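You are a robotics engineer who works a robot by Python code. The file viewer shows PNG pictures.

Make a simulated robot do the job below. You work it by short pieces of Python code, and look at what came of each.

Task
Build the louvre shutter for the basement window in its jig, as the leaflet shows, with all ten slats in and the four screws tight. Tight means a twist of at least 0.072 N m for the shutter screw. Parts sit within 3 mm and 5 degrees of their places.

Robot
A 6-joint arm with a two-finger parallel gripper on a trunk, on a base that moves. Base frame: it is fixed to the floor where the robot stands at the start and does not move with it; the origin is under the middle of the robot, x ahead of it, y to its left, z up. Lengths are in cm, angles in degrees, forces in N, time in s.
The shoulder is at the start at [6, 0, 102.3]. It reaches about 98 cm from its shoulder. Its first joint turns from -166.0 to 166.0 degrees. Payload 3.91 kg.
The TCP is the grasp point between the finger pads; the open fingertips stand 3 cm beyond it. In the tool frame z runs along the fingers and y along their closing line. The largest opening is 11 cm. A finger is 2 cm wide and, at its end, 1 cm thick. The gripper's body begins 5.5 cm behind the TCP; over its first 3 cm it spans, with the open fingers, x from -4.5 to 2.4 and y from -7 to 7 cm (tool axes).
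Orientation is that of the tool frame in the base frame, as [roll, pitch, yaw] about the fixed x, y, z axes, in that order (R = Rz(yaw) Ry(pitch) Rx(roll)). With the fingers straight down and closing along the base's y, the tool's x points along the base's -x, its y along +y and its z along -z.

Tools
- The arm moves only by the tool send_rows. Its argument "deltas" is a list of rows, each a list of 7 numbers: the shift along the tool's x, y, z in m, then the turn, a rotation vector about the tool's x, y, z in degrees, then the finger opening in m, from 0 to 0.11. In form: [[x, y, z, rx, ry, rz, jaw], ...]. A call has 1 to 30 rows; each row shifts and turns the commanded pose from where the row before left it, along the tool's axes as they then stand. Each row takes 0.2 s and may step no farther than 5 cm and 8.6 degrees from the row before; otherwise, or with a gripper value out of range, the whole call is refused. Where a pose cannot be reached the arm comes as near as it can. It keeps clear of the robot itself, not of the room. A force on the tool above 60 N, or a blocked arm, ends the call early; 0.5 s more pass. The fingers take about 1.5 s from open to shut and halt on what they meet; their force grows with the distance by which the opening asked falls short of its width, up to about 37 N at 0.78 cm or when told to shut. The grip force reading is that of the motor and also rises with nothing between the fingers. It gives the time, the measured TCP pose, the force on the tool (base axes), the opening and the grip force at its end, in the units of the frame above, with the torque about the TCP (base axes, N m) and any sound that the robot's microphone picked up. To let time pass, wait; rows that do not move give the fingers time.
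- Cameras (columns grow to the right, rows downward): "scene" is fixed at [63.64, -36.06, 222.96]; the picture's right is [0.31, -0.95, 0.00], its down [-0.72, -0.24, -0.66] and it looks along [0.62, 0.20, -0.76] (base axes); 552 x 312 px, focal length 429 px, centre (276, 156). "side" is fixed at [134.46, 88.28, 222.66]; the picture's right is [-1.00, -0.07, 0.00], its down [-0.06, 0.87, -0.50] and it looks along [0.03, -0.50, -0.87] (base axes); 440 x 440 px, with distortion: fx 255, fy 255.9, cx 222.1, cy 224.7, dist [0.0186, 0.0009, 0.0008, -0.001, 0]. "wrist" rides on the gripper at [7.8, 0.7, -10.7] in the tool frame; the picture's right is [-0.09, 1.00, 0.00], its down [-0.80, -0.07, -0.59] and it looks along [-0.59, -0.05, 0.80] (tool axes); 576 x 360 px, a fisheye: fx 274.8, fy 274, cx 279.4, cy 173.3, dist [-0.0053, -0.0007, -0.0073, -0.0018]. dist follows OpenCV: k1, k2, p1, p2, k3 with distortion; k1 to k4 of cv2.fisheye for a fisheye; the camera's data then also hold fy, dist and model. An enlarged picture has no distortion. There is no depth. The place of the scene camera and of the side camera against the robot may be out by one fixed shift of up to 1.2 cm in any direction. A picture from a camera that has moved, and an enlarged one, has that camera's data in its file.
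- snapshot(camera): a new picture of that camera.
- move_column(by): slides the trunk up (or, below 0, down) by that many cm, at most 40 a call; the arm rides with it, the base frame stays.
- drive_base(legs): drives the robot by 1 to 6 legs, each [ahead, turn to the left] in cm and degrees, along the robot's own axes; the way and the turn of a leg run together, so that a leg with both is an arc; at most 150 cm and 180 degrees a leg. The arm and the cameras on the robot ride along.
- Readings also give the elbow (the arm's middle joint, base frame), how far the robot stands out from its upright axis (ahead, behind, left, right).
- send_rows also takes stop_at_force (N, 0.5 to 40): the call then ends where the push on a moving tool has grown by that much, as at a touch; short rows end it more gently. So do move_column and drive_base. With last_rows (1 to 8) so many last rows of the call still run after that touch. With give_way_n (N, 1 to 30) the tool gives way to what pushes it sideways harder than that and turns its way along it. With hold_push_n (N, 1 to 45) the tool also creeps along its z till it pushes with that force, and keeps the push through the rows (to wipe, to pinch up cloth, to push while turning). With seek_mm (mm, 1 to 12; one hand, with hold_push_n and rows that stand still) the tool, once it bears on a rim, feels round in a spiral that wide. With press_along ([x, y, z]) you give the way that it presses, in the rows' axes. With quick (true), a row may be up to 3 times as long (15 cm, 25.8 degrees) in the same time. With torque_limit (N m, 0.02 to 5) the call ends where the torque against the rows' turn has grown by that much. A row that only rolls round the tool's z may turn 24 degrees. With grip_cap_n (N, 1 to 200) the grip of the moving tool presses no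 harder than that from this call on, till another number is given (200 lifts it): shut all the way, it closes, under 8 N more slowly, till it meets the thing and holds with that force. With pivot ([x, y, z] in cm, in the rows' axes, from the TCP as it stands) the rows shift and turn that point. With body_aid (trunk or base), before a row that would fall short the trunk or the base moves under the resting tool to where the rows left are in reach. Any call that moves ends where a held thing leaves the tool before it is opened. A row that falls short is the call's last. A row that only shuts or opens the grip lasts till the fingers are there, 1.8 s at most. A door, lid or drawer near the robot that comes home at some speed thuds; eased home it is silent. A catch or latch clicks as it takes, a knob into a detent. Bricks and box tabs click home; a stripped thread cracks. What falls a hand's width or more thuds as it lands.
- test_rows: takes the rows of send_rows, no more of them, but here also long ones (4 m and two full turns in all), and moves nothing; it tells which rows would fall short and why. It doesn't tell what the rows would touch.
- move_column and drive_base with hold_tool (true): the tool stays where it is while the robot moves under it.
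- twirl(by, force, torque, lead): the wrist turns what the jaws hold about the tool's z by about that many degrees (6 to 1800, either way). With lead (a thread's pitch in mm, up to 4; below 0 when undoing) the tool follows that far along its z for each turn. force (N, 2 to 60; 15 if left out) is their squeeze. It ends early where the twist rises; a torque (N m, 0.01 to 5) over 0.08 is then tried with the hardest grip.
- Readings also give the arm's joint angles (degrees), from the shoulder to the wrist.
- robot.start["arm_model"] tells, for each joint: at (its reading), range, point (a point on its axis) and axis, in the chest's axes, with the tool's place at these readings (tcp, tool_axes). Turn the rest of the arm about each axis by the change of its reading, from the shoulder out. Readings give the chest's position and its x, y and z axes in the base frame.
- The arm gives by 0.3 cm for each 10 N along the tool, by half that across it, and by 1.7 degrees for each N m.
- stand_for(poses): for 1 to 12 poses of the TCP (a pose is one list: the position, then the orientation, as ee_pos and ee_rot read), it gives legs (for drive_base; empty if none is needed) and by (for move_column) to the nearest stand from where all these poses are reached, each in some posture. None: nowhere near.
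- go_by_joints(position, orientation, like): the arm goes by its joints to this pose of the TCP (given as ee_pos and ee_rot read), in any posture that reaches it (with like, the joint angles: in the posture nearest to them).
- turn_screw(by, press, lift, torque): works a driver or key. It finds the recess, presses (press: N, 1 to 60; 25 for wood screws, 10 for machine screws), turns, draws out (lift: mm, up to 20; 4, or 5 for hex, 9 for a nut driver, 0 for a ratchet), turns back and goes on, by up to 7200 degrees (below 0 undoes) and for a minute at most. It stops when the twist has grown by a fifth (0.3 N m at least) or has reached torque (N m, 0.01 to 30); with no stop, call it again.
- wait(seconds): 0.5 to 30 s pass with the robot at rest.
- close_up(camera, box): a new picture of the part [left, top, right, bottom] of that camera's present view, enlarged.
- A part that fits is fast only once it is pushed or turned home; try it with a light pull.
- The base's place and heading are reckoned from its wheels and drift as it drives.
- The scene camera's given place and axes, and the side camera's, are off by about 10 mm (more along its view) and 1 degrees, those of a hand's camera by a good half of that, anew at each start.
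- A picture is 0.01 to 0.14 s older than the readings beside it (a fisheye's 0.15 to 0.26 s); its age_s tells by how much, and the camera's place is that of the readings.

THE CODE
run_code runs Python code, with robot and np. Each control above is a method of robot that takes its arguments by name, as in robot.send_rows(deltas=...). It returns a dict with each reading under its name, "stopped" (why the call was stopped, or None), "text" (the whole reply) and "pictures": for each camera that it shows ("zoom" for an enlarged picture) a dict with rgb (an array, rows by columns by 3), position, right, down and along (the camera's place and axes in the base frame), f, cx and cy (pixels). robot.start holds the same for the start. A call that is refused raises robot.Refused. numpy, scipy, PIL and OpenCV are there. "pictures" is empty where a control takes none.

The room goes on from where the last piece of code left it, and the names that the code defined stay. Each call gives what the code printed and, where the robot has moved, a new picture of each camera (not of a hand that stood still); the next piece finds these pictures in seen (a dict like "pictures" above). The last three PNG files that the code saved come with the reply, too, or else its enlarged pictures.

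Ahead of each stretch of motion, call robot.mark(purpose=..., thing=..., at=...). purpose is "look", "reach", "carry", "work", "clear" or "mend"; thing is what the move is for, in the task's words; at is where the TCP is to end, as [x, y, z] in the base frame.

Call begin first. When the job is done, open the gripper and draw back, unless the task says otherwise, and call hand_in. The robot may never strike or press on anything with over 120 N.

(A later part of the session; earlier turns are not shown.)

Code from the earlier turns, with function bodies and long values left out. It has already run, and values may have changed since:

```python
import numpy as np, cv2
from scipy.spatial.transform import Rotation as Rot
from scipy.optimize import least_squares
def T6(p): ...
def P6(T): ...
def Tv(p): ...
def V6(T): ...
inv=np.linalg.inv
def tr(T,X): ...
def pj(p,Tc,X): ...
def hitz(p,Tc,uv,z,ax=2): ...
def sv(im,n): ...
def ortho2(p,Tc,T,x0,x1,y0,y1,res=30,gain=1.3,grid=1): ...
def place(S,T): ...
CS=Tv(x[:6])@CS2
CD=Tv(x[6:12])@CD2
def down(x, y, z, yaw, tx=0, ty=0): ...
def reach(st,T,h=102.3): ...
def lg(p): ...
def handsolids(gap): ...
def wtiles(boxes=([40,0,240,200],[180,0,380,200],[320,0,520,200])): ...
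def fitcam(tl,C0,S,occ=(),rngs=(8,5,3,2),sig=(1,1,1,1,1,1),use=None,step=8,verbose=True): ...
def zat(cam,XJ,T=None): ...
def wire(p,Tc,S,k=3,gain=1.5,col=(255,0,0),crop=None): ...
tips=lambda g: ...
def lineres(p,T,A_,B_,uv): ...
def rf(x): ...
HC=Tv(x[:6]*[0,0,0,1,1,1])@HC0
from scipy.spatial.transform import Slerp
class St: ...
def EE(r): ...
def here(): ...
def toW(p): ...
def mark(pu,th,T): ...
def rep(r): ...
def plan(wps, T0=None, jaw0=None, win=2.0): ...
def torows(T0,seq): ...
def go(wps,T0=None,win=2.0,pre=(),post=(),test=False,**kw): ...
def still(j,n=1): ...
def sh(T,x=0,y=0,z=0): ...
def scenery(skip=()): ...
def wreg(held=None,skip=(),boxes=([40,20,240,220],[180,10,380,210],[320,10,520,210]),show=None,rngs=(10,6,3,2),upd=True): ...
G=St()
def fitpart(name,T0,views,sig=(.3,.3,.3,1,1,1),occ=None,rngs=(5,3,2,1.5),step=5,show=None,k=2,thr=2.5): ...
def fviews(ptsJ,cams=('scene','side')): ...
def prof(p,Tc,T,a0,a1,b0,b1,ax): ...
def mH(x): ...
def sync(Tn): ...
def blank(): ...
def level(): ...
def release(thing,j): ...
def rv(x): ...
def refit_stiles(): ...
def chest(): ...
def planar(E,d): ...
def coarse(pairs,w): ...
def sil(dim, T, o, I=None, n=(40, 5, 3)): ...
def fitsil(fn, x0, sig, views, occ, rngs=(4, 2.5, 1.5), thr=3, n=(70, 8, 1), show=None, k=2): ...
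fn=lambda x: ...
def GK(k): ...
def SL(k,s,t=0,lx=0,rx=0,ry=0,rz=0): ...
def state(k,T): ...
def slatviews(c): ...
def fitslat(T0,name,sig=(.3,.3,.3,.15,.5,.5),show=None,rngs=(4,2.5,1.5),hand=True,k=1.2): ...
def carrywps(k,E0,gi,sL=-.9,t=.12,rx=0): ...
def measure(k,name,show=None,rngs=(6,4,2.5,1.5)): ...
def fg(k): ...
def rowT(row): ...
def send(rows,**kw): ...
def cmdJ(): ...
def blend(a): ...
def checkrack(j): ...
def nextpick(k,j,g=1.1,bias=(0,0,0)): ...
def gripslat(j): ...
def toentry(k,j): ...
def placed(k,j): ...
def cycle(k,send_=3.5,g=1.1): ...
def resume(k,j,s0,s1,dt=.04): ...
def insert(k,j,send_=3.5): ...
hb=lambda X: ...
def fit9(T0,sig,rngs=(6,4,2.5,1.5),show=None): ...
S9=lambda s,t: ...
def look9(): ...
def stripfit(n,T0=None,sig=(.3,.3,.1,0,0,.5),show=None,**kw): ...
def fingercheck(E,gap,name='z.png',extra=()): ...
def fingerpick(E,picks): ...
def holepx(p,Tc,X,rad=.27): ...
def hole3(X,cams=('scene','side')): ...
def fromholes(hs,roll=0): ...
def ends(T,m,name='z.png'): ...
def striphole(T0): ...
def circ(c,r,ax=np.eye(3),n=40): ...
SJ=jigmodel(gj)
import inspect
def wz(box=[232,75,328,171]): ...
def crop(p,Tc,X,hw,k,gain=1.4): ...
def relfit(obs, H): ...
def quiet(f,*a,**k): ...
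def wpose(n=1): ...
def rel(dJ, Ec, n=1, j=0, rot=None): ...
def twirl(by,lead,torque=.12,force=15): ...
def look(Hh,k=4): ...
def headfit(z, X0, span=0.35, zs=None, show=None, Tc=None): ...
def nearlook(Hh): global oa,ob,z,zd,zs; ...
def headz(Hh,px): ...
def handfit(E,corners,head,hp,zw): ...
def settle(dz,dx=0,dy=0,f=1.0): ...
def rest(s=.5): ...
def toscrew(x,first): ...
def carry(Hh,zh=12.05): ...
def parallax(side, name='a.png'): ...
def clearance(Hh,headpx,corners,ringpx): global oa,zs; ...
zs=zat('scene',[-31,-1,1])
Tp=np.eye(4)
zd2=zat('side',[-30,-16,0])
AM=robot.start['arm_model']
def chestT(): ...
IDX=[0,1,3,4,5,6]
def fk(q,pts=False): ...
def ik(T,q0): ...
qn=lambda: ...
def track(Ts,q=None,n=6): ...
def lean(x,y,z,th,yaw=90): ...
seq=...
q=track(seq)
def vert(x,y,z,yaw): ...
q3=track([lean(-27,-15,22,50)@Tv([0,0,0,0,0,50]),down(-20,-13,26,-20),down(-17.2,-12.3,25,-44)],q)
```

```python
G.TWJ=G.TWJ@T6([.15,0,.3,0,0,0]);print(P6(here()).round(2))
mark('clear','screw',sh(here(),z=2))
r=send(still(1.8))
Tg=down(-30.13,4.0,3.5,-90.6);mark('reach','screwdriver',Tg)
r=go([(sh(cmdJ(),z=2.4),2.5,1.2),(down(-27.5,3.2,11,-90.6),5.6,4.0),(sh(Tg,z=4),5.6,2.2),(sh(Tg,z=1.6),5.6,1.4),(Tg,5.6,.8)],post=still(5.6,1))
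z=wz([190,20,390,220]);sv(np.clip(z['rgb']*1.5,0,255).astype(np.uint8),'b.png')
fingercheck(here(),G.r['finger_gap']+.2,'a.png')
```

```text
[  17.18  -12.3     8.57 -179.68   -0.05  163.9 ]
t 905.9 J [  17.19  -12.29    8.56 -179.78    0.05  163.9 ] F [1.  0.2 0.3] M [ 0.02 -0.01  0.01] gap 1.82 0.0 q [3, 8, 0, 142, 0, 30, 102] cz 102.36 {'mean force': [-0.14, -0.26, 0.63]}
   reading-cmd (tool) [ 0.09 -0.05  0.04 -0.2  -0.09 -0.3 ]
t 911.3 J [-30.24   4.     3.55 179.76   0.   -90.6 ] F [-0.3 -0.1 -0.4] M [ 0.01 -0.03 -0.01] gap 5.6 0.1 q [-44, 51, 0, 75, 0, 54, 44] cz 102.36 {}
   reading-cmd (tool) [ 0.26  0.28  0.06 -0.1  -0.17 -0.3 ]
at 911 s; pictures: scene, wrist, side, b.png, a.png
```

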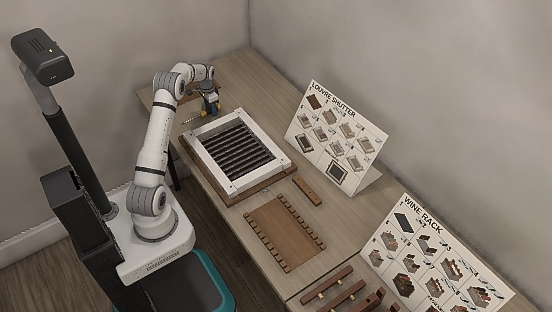

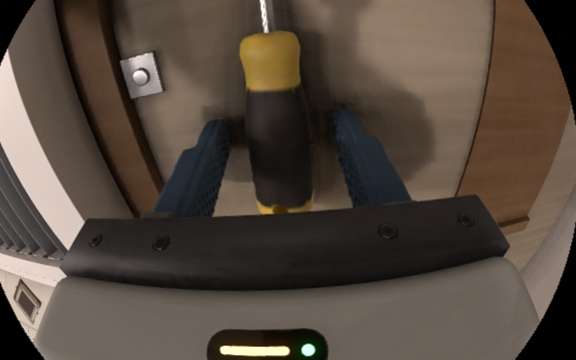

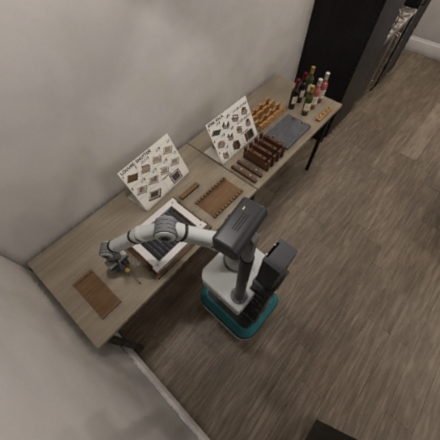

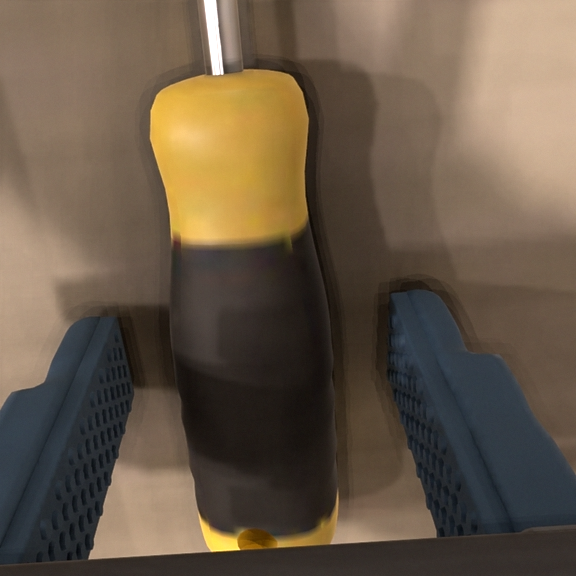

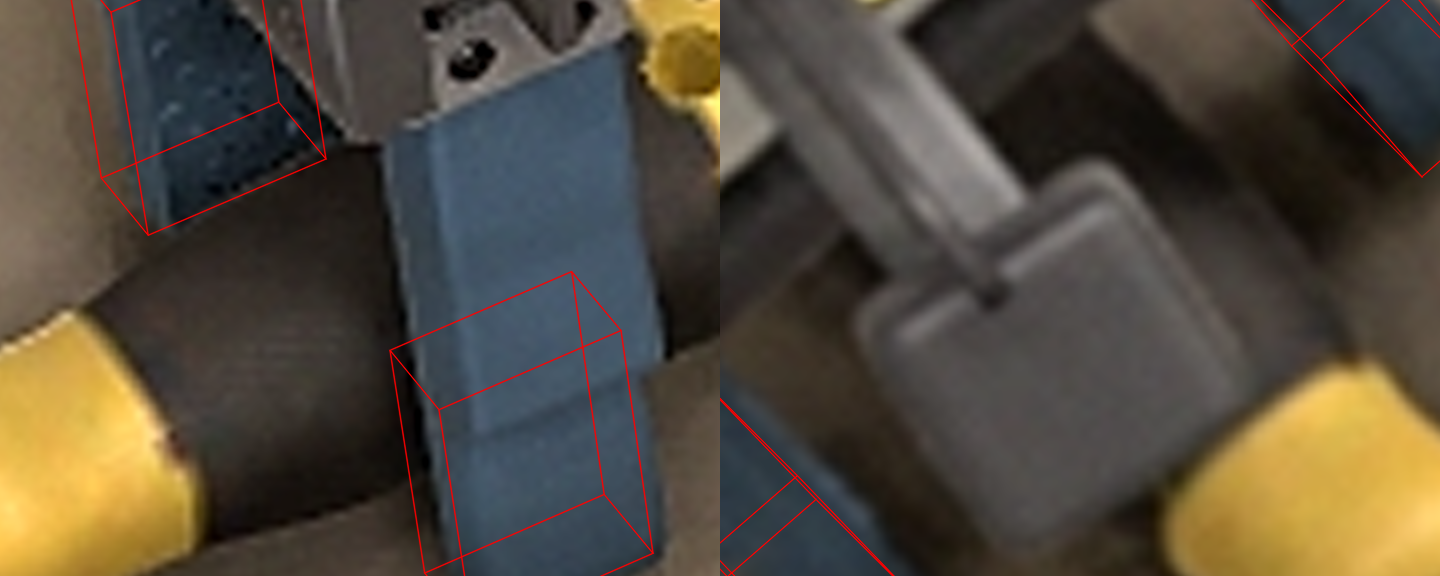

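```python
G.D0=here().copy()
r=send([[0,-.001,0,0,0,0,.042]]+still(0))
print(r['finger_gap'])
if 2.6<r['finger_gap']<3.5:
    z0=here()[2,3];Tg=down(-31,-15.55,z0,89.7);mark('carry','screwdriver',Tg)
    r=go([(sh(cmdJ(),z=3),0,1.4),(down(-30.5,-1,10.5,-45),0,3,8),(down(-30.8,-8,10.5,20),0,3,8),(down(-31,-14.6,8,80),0,3,8),(sh(Tg,z=2.4),0,2,7),(sh(Tg,z=.6),0,1.0)])
    r=send(rel([0,0,-1.0],here(),7),stop_at_force=3)
    zs=zat('scene',[-31,-12,1]);zd=zat('side',[-31,-12,1])
    sv(np.clip(cv2.resize(zs['rgb'],None,fx=2,fy=2,interpolation=cv2.INTER_CUBIC)*1.3,0,255).astype(np.uint8),'a.png')
    sv(np.clip(cv2.resize(zd['rgb'],None,fx=2,fy=2,interpolation=cv2.INTER_CUBIC)*1.3,0,255).astype(np.uint8),'b.png')
```

```text
t 912.0 J [-30.14   4.05   3.62 179.76   0.   -90.6 ] F [-0.6 -0.8  0.3] M [-0.03 -0.01 -0.02] gap 3.27 37.0 q [-44, 51, 0, 75, 0, 54, 44] cz 102.36 {}
   reading-cmd (tool) [ 0.21  0.27 -0.01 -0.1  -0.17 -0.3 ]
3.27
t 918.3 J [-30.94 -15.41   4.24 179.84   0.3   89.6 ] F [-0.6 -0.9 -1.6] M [-0.03  0.02  0.04] gap 3.26 37.3 q [-60, 37, 0, 103, 0, 41, -120] cz 102.36 {}
   reading-cmd (tool) [-0.07 -0.12  0.02 -0.06 -0.12 -0.21]
t 920.0 J [-30.94 -15.4    3.69 179.84   0.3   89.6 ] F [0.1 0.7 1.4] M [-0.05  0.02  0.01] gap 3.26 37.2 q [-60, 37, 0, 103, 0, 40, -120] cz 102.36 {'stopped': "stopped in row 6: the force on the tool changed by as much as was asked; the commanded pose now lies on the row's line, as far along as the tool got"}
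   reading-cmd (tool) [ 0.  0.  0.  0. -0. -0.]
at 920 s; pictures: scene, wrist, side, a.png, b.png
```

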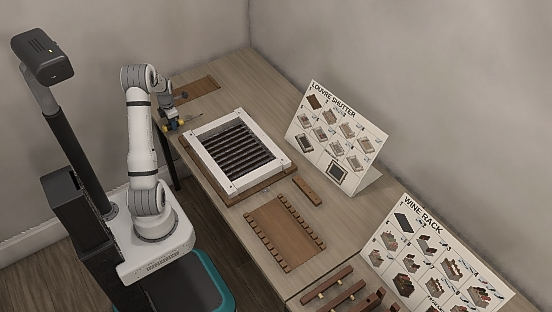

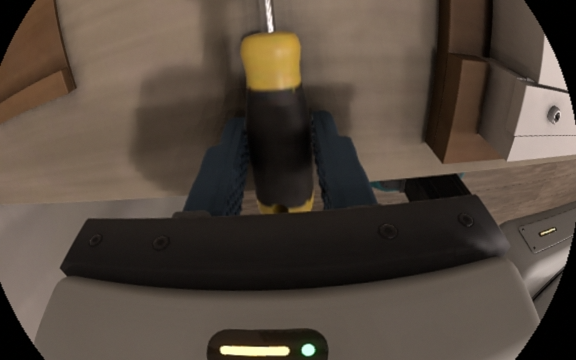

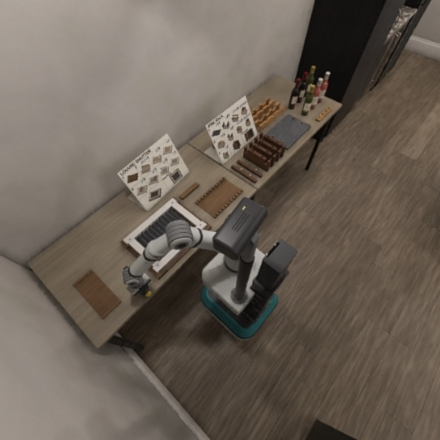

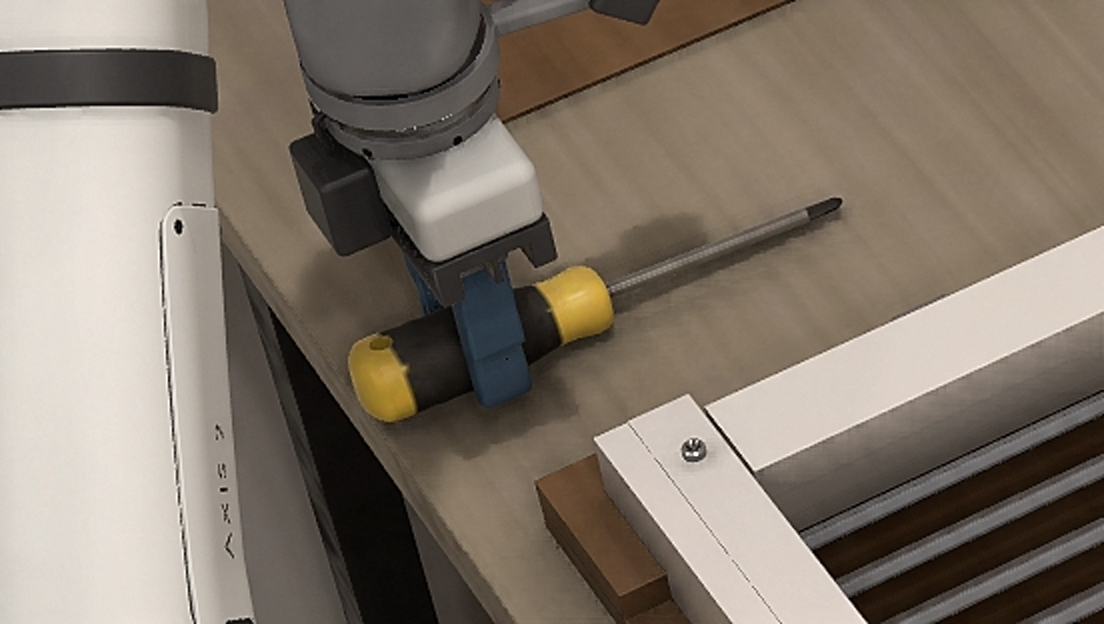

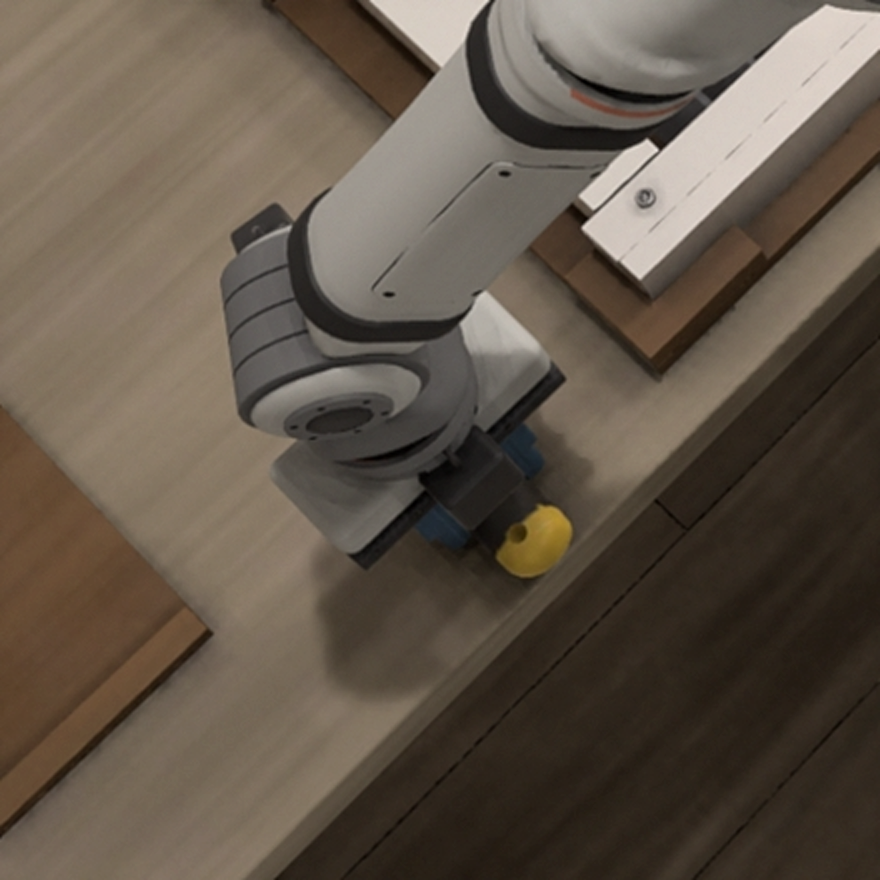

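```python
mark('clear','screwdriver',here())
r=send([[0,0,0,0,0,0,j/100] for j in(3.0,3.5,4.0,4.8,5.6)]+still(5.6,1))
zs=zat('scene',[-31,-12,1]);zd=zat('side',[-31,-12,1])
sv(ortho2(zd,CD,T6([0,0,1.55,0,0,0]),-36,-26,-24,-14,res=70,gain=1.5,grid=1),'b.png')
E=here();zw=robot.snapshot(camera='wrist')['pictures']['wrist']
sv(ortho2(zw,E@HC,T6([0,0,1.2,0,0,0]),-37,-25,-22,-3,res=50,gain=1.5,grid=1),'c.png')
Tp[:3,3]=[-31,0,0];sv(ortho2(zs,CS,Tp,-23,3,-2.5,6,res=65,gain=1.5,grid=1),'a.png')
```

```text
t 921.7 J [-30.97 -15.37   3.69 179.84   0.4   89.6 ] F [-0.2  0.3  0.9] M [ 0.01 -0.04  0.  ] gap 5.59 0.0 q [-60, 37, 0, 102, 0, 40, -121] cz 102.36 {'mean force': [0.13, -0.03, 0.03]}
   reading-cmd (tool) [ 0.03 -0.02 -0.   -0.   -0.1  -0.  ]
at 922 s; pictures: scene, wrist, side, b.png, c.png, a.png
```

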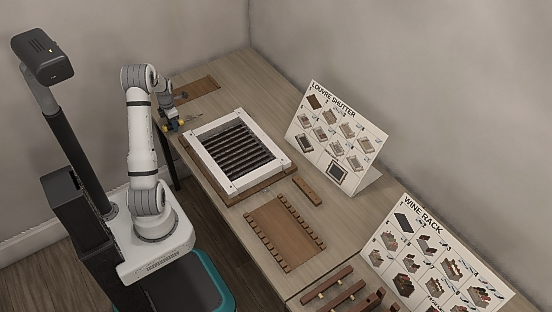

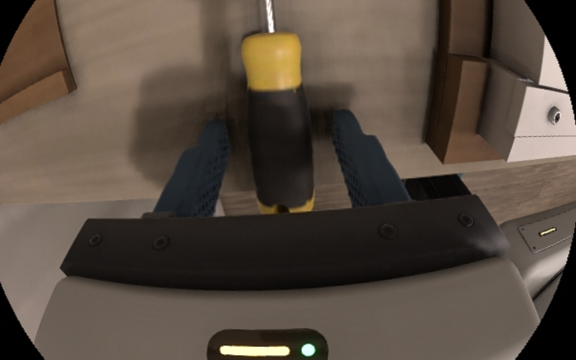

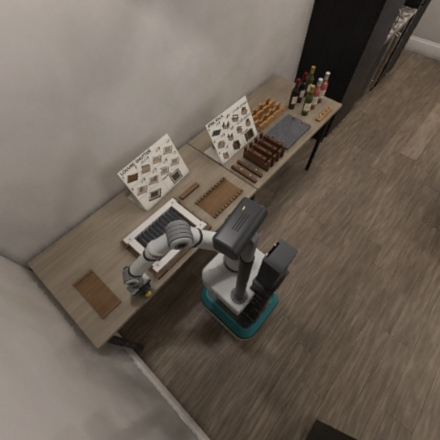

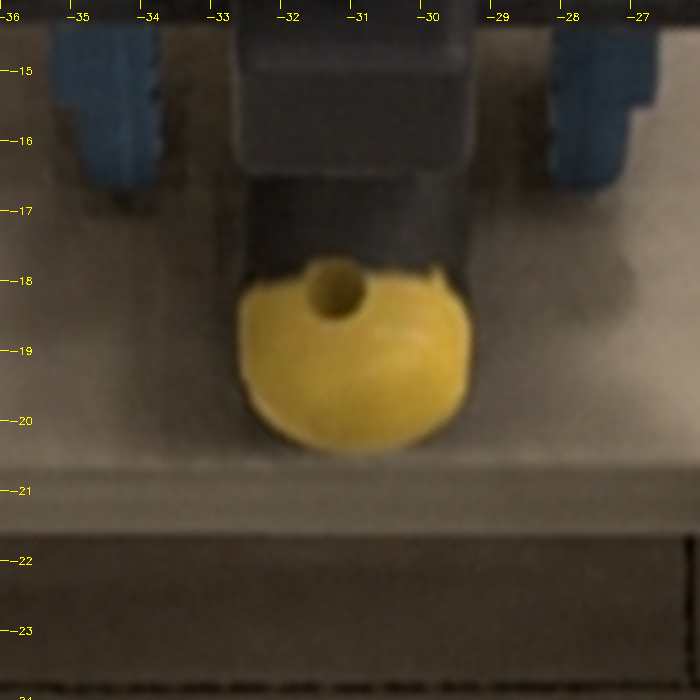

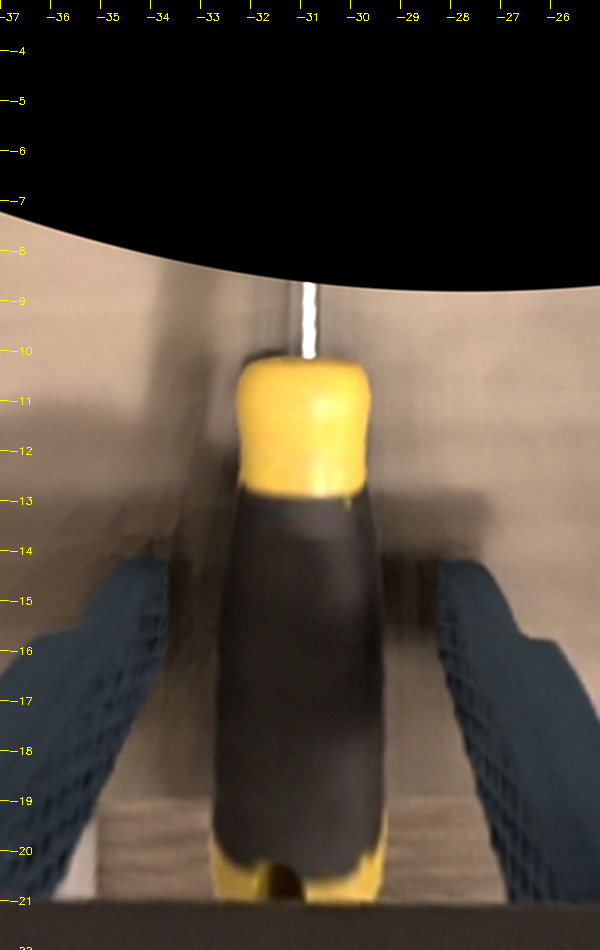

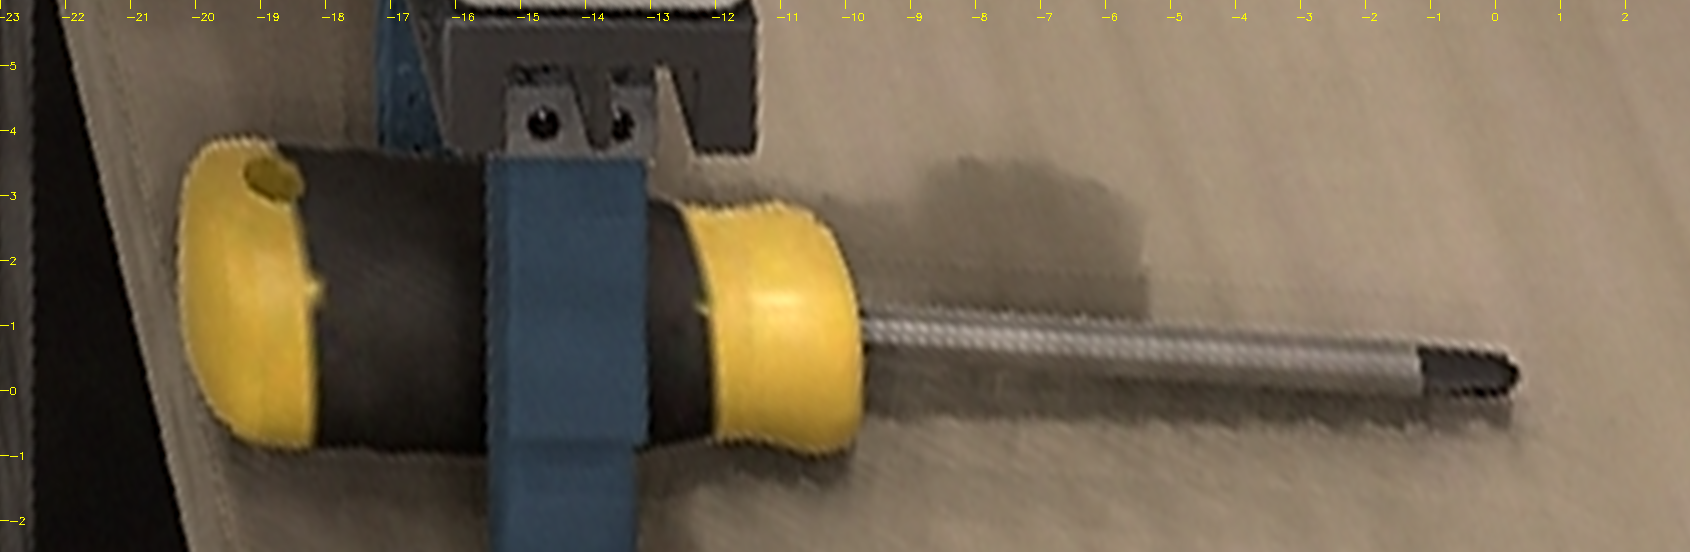

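```python
Tg=lean(-30.95,-16.6,1.45,86.3,89.7);mark('reach','screwdriver',Tg)
r=go([(lean(-30.95,-15.9,4.7,22,89.7),6.4,1.5,6),(lean(-30.95,-16.4,4.2,55,89.7),6.4,1.5,6.5),(sh(Tg,z=1.2),5.2,1.0,6)],post=still(5.2,2))
def drvview(E,gap):
    global zs,zd,zw
    zs=zat('scene',[-31,-12,1]);zd=zat('side',[-31,-14,1]);zw=wz([190,0,390,200])
    ims=[]
    for p_,Tc,k in((zs,CS,7),(zd,CD,9)):
        uv=pj(p_,Tc,tr(E,[0,0,0])).round();hw=int(450/k)
        ims.append(wire(p_,Tc,place(tips(gap),E),k,1.6,crop=(uv[0]-hw,uv[1]-hw*.8,uv[0]+hw,uv[1]+hw*.8)))
    h=min(i.shape[0] for i in ims);sv(np.hstack([i[:h] for i in ims]),'a.png')
    im=cv2.resize(np.clip(zw['rgb']*1.5,0,255).astype(np.uint8),None,fx=2,fy=2,interpolation=cv2.INTER_CUBIC)
    for zz in np.arange(-3,17.5,1):
        q=pj(zw,HC,np.array([0,0,zz]))*2;cv2.circle(im,(int(q[0]),int(q[1])),2,(255,0,0),-1)
    sv(im,'b.png')
drvview(here(),r['finger_gap']+.25)
```

```text
t 925.9 J [ -30.84  -16.75    2.74 -178.77  -86.7    88.48] F [ 0.6 -0.3  0.8] M [0.01 0.01 0.02] gap 5.16 0.2 q [-83, 57, 0, 112, -97, 86, -11] cz 102.36 {'mean force': [0.0, 0.01, 0.23]}
   reading-cmd (tool) [ 0.08  0.09 -0.13  0.01  0.3   0.07]
at 926 s; pictures: scene, wrist, side, a.png, b.png
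```

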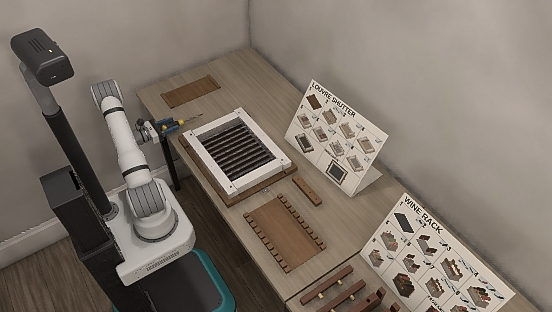

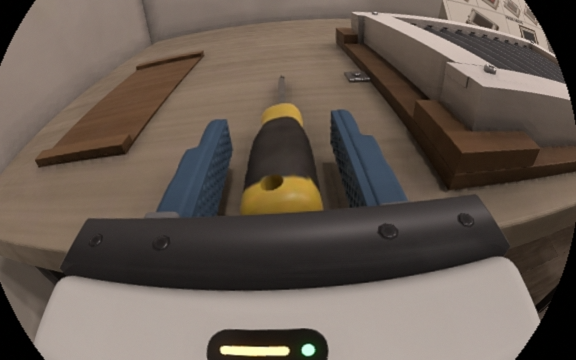

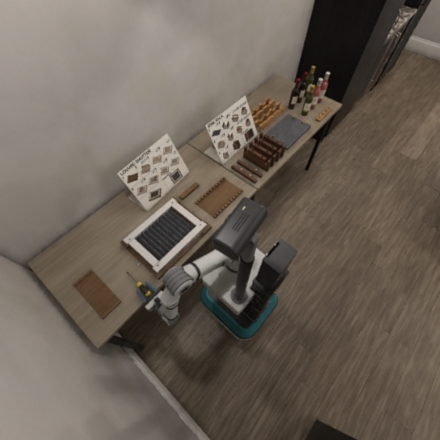

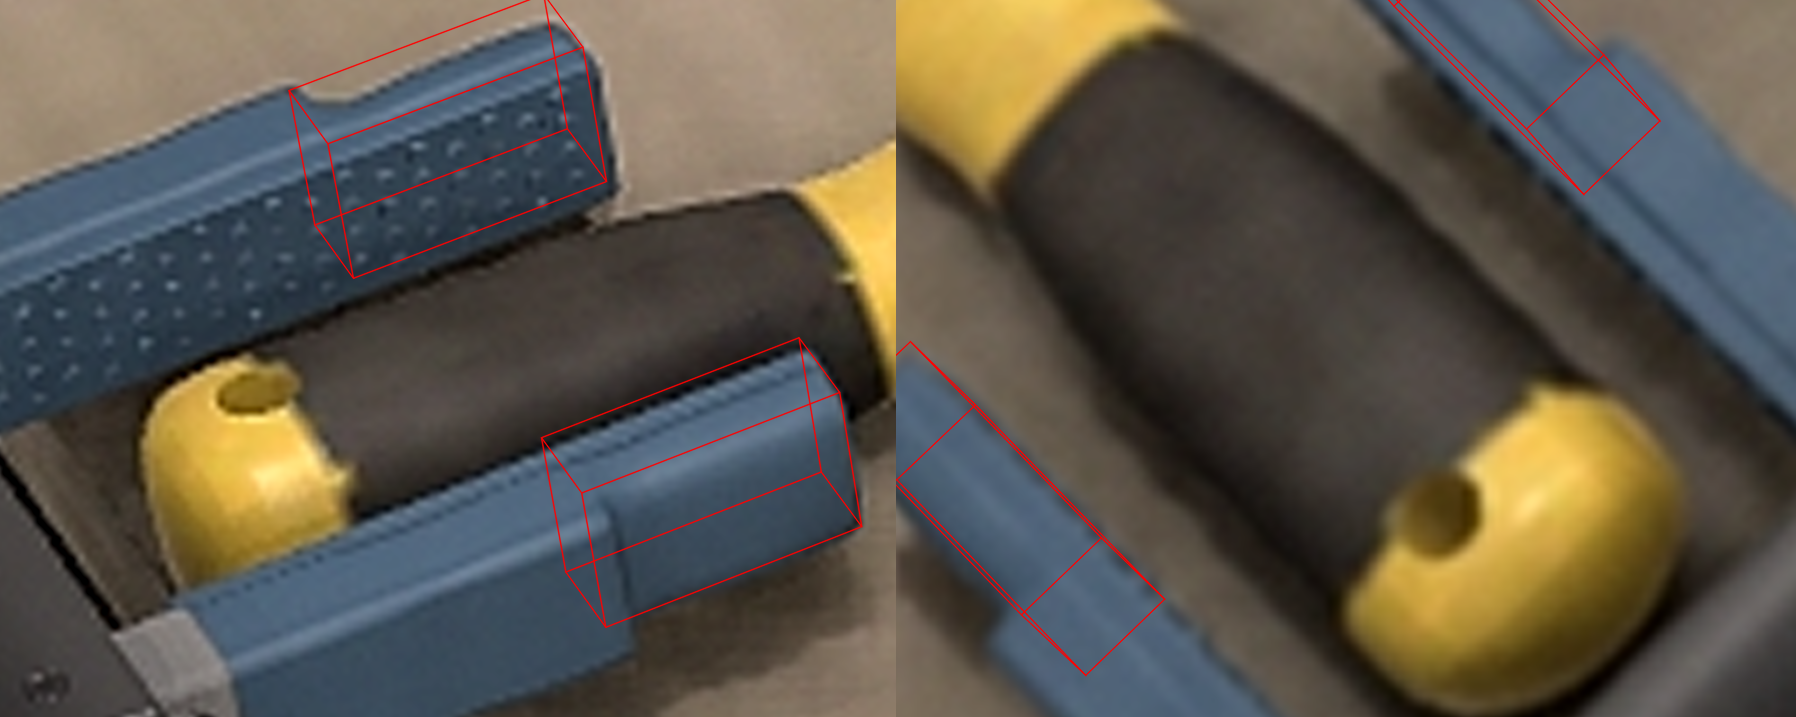

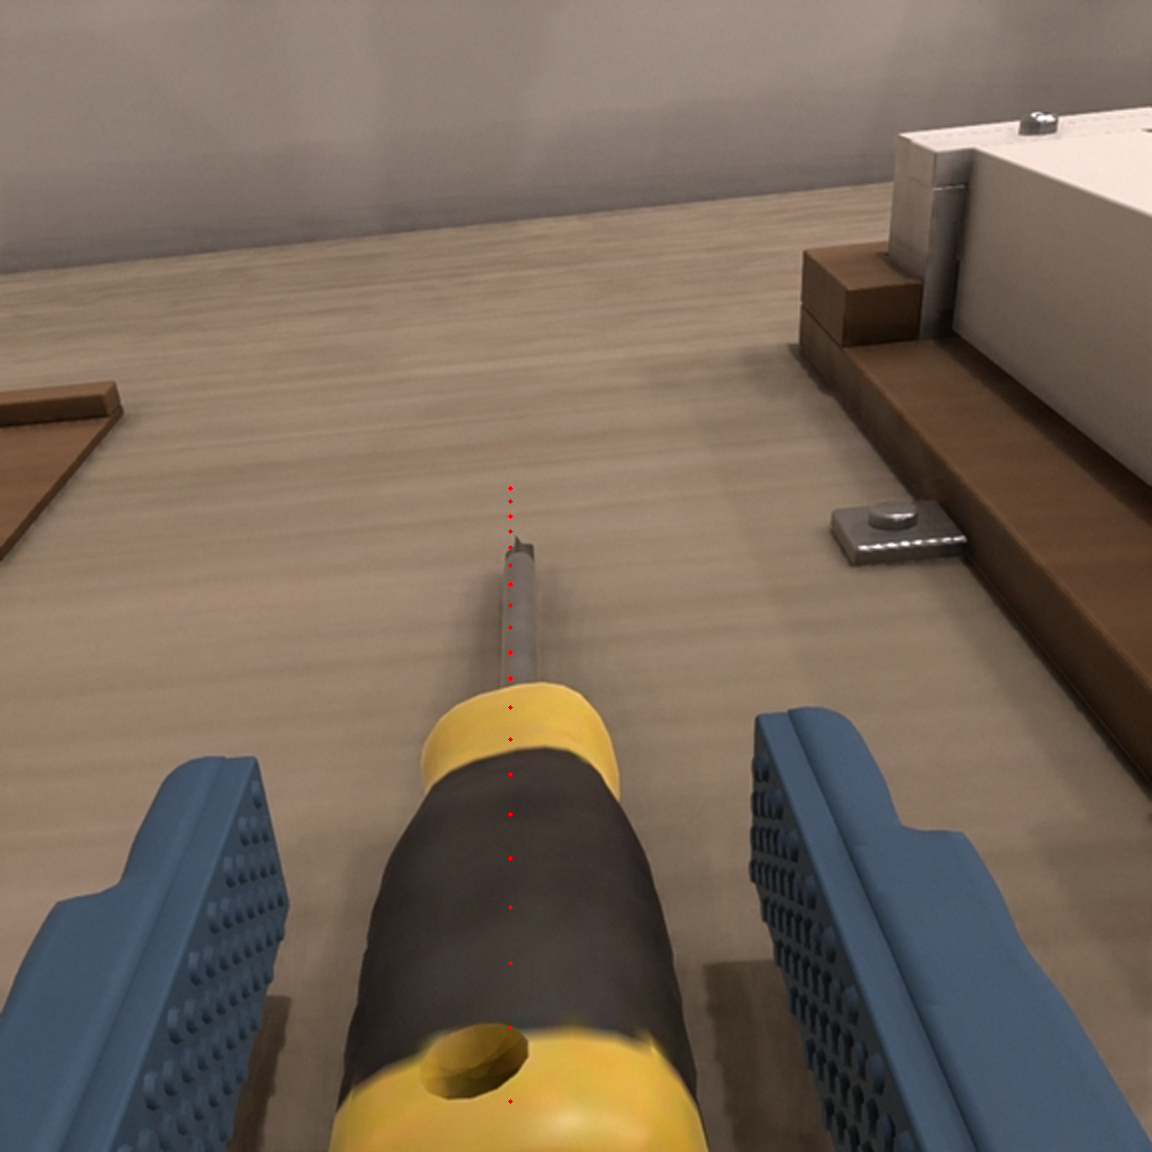

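```python
print('tip in tool',hitz(zw,HC,np.array([518,547])/2,17.15).round(2))
print('shaft root',hitz(zw,HC,np.array([519,684])/2,8.6).round(2))
E=here();print('expected tip',tr(inv(E),[-30.85,.35,.25]).round(2),'end',tr(inv(E),[-30.95,-20.25,1.63]).round(2))
Ew=wreg(upd=False,rngs=(10,6,3,2,1.5),show='c.png')
print('by wreg tip',tr(inv(Ew),[-30.85,.35,.25]).round(2),'end',tr(inv(Ew),[-30.95,-20.25,1.63]).round(2))
Tp[:3,3]=[-30.95+2.7,0,0];sv(ortho2(zs,CS,Tp,-24,-11,-1,6,res=100,gain=1.6,grid=.5),'a.png')
Tp[:3,3]=[-30.95-2.7,0,0];sv(ortho2(zs,CS,Tp,-24,-11,-1,6,res=100,gain=1.6,grid=.5),'b.png')
```

```text
tip in tool [-1.21  0.04 17.15]
shaft root [-0.73  0.06  8.6 ]
expected tip [-1.5  -0.1  17.22] end [-1.31 -0.09 -3.43]
  (samples, inliers, med): [(0, 0, None), (143, 76, 0.23), (658, 495, 0.26)]
  wreg shift [-0.124 -0.006 -0.283] turn [ 0.34 -0.35 -0.  ] sd [0.008 0.003 0.006 0.008 0.012 0.011] -> [-30.96 -16.76   2.46 174.64 -87.03  95.06]
by wreg tip [-1.32  0.01 17.2 ] end [-1.01  0.03 -3.44]
at 926 s; pictures: c.png, a.png, b.png
```

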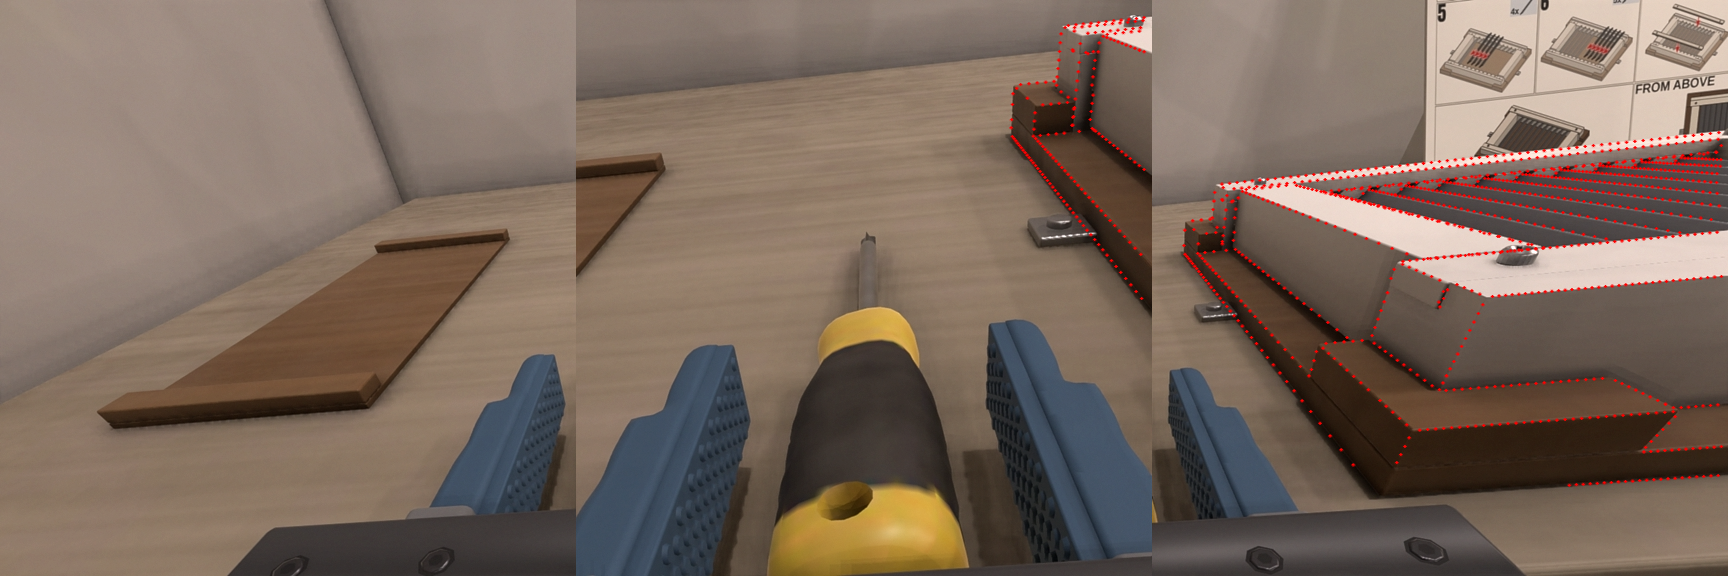

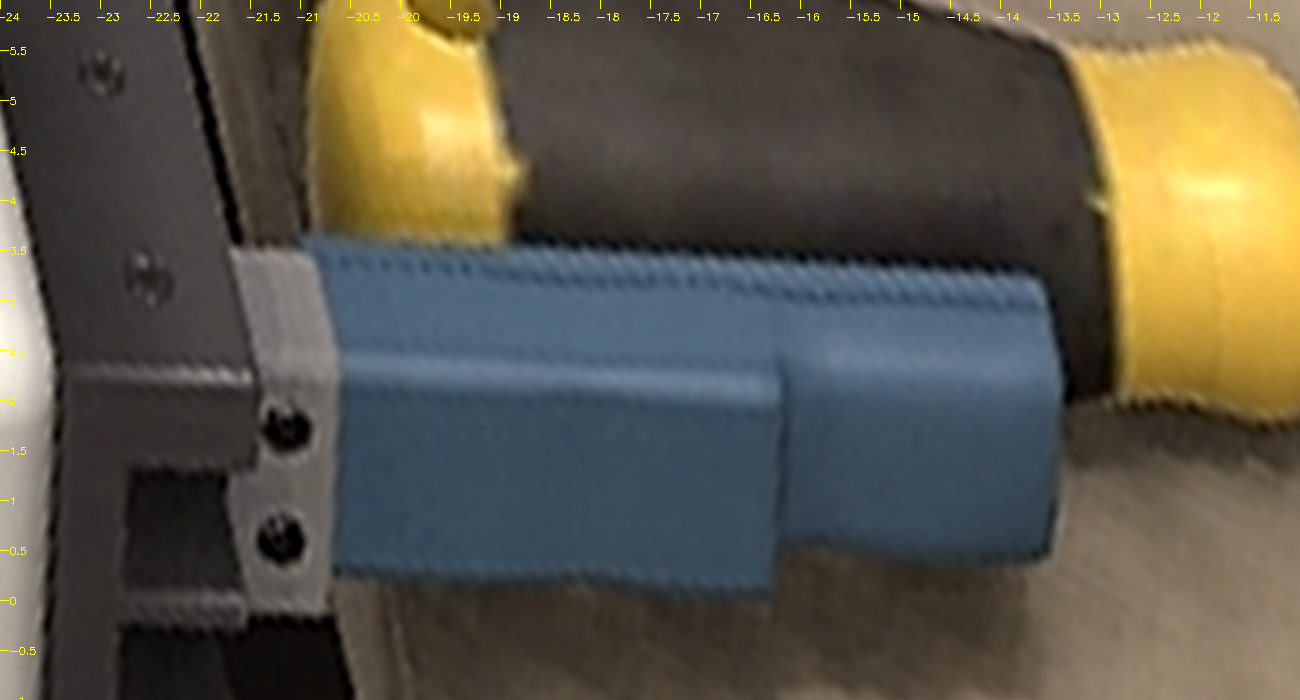

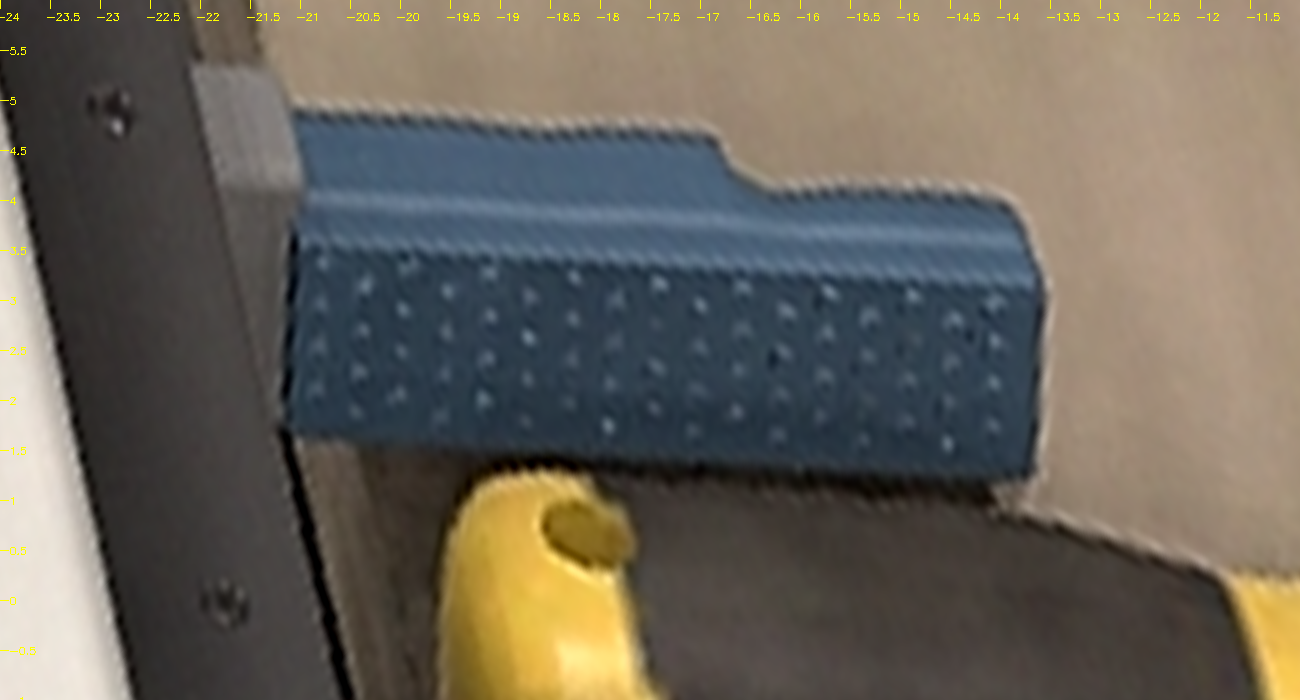

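```python
r=send([[-.0097/3,.0003/3,.0015/3,0,-.5/3,0,.046]]*3+still(4.6,2),stop_at_force=3)
zw=wz([190,0,390,200]);zs=zat('scene',[-31,-12,1])
Tp[:3,3]=[-30.95-(r['finger_gap']/2+.12),0,0];sv(ortho2(zs,CS,Tp,-24,-11,-1,5,res=100,gain=1.6,grid=.5),'a.png')
def tipzoom():
    q=wz([262,58,298,94]);im=cv2.resize(np.clip(q['rgb']*1.6,0,255).astype(np.uint8),None,fx=1.5,fy=1.5,interpolation=cv2.INTER_CUBIC)
    for dx in(-.2,0,.2):
        u=pj(q,HC,np.array([dx,0,17.0]))*1.5;cv2.circle(im,(int(u[0]),int(u[1])),2,(255,0,0) if dx==0 else (0,255,0),-1)
    sv(im,'b.png');return q
q=tipzoom()
```

```text
t 927.1 J [-30.76 -16.59   1.75 179.39 -86.31  90.32] F [-0.6  0.2  0.8] M [ 0.01 -0.02 -0.01] gap 4.56 0.1 q [-83, 58, 0, 111, -97, 85, -11] cz 102.36 {'mean force': [-0.14, 0.22, 0.29]}
   reading-cmd (tool) [ 0.08  0.13 -0.05  0.01  0.41 -0.04]
at 927 s; pictures: scene, wrist, side, a.png, b.png
```

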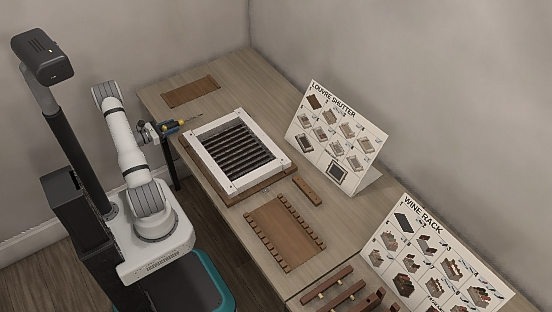

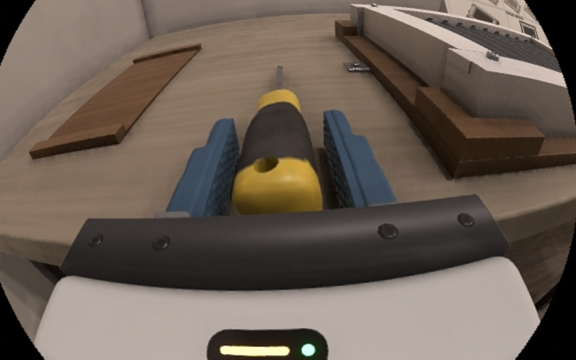

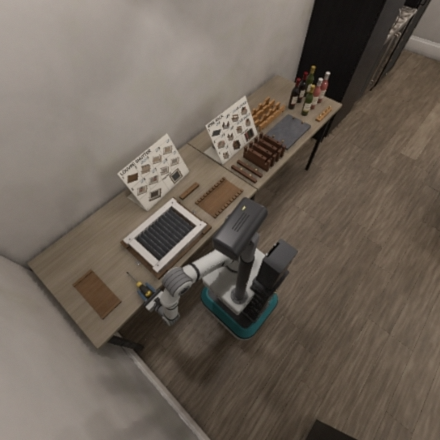

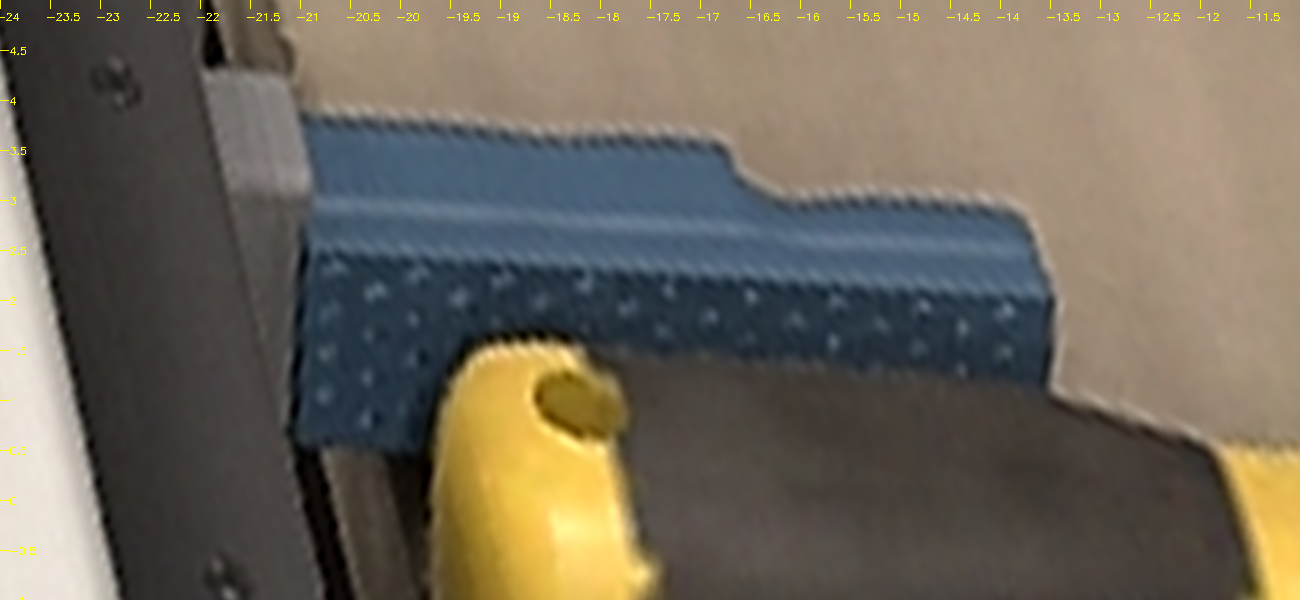

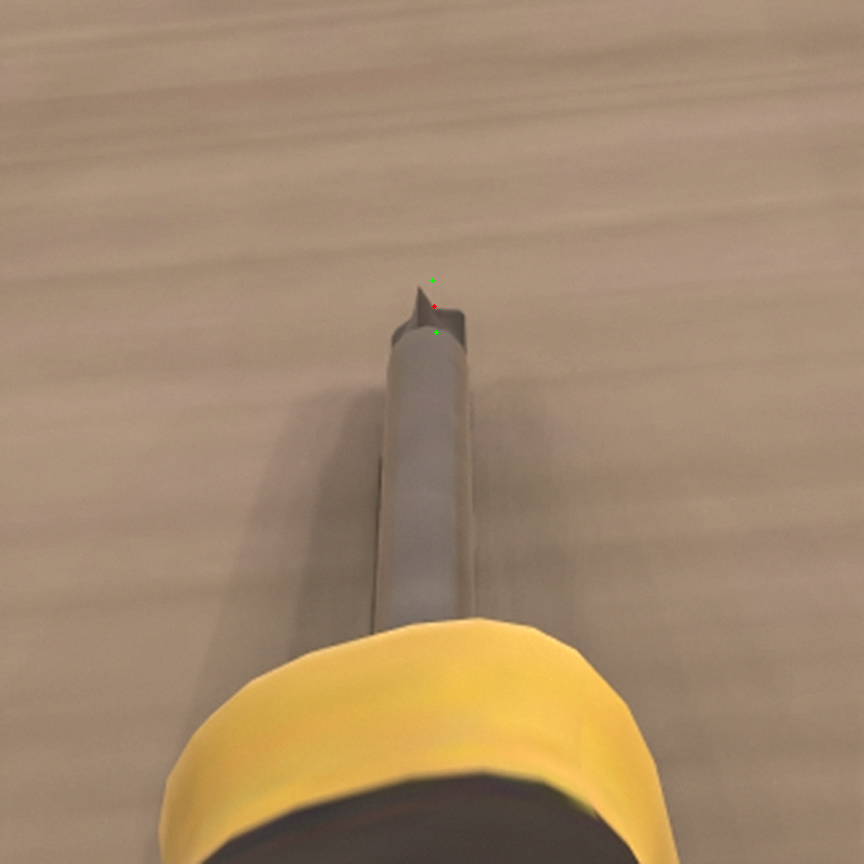

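```python
r=send([[0,-.0006,0,0,0,0,.038]]+still(0))
q=tipzoom()
if 2.8<r['finger_gap']<3.5:
    HL=np.array([-17.21,-12.34,5.3]);Tg=down(HL[0],HL[1],23.9,-44);mark('carry','screwdriver',Tg)
    r=go([(sh(cmdJ(),z=4.5),0,1.5),(lean(-28.5,-15.5,19,56)@Tv([0,0,0,0,0,40]),0,3.2,8),(down(-19,-12.7,26.5,-32,0,3),0,3,8),(sh(Tg,z=1.2),0,1.5,6),(Tg,0,.8)],post=still(0,3))
    q=tipzoom()
    zs=zat('scene',HL);a,oa=crop(zs,CS,HL+[0,0,1],30,12,1.3);zd=zat('side',HL);b,ob=crop(zd,CD,HL+[0,0,1],20,18,1.3);sv(np.hstack([a,b]),'a.png')
```

```text
t 928.5 J [-30.78 -16.66   1.72 179.22 -86.31  90.69] F [0.4 0.2 0.4] M [ 0.06 -0.   -0.  ] gap 3.26 36.7 q [-83, 58, 0, 111, -97, 85, -11] cz 102.36 {}
   reading-cmd (tool) [ 0.04  0.18 -0.12  0.21  0.41 -0.06]
t 934.6 J [-17.34 -12.2   23.76 179.69  -0.2  -43.8 ] F [-0.3  0.1 -0.5] M [-0.01  0.02  0.02] gap 3.26 36.8 q [-47, 10, 0, 109, 0, 61, 0] cz 102.36 {'mean force': [0.0, -0.01, -0.74]}
   reading-cmd (tool) [ 0.07  0.05  0.04  0.02 -0.04 -0.41]
at 935 s; pictures: scene, wrist, side, b.png, a.png
```

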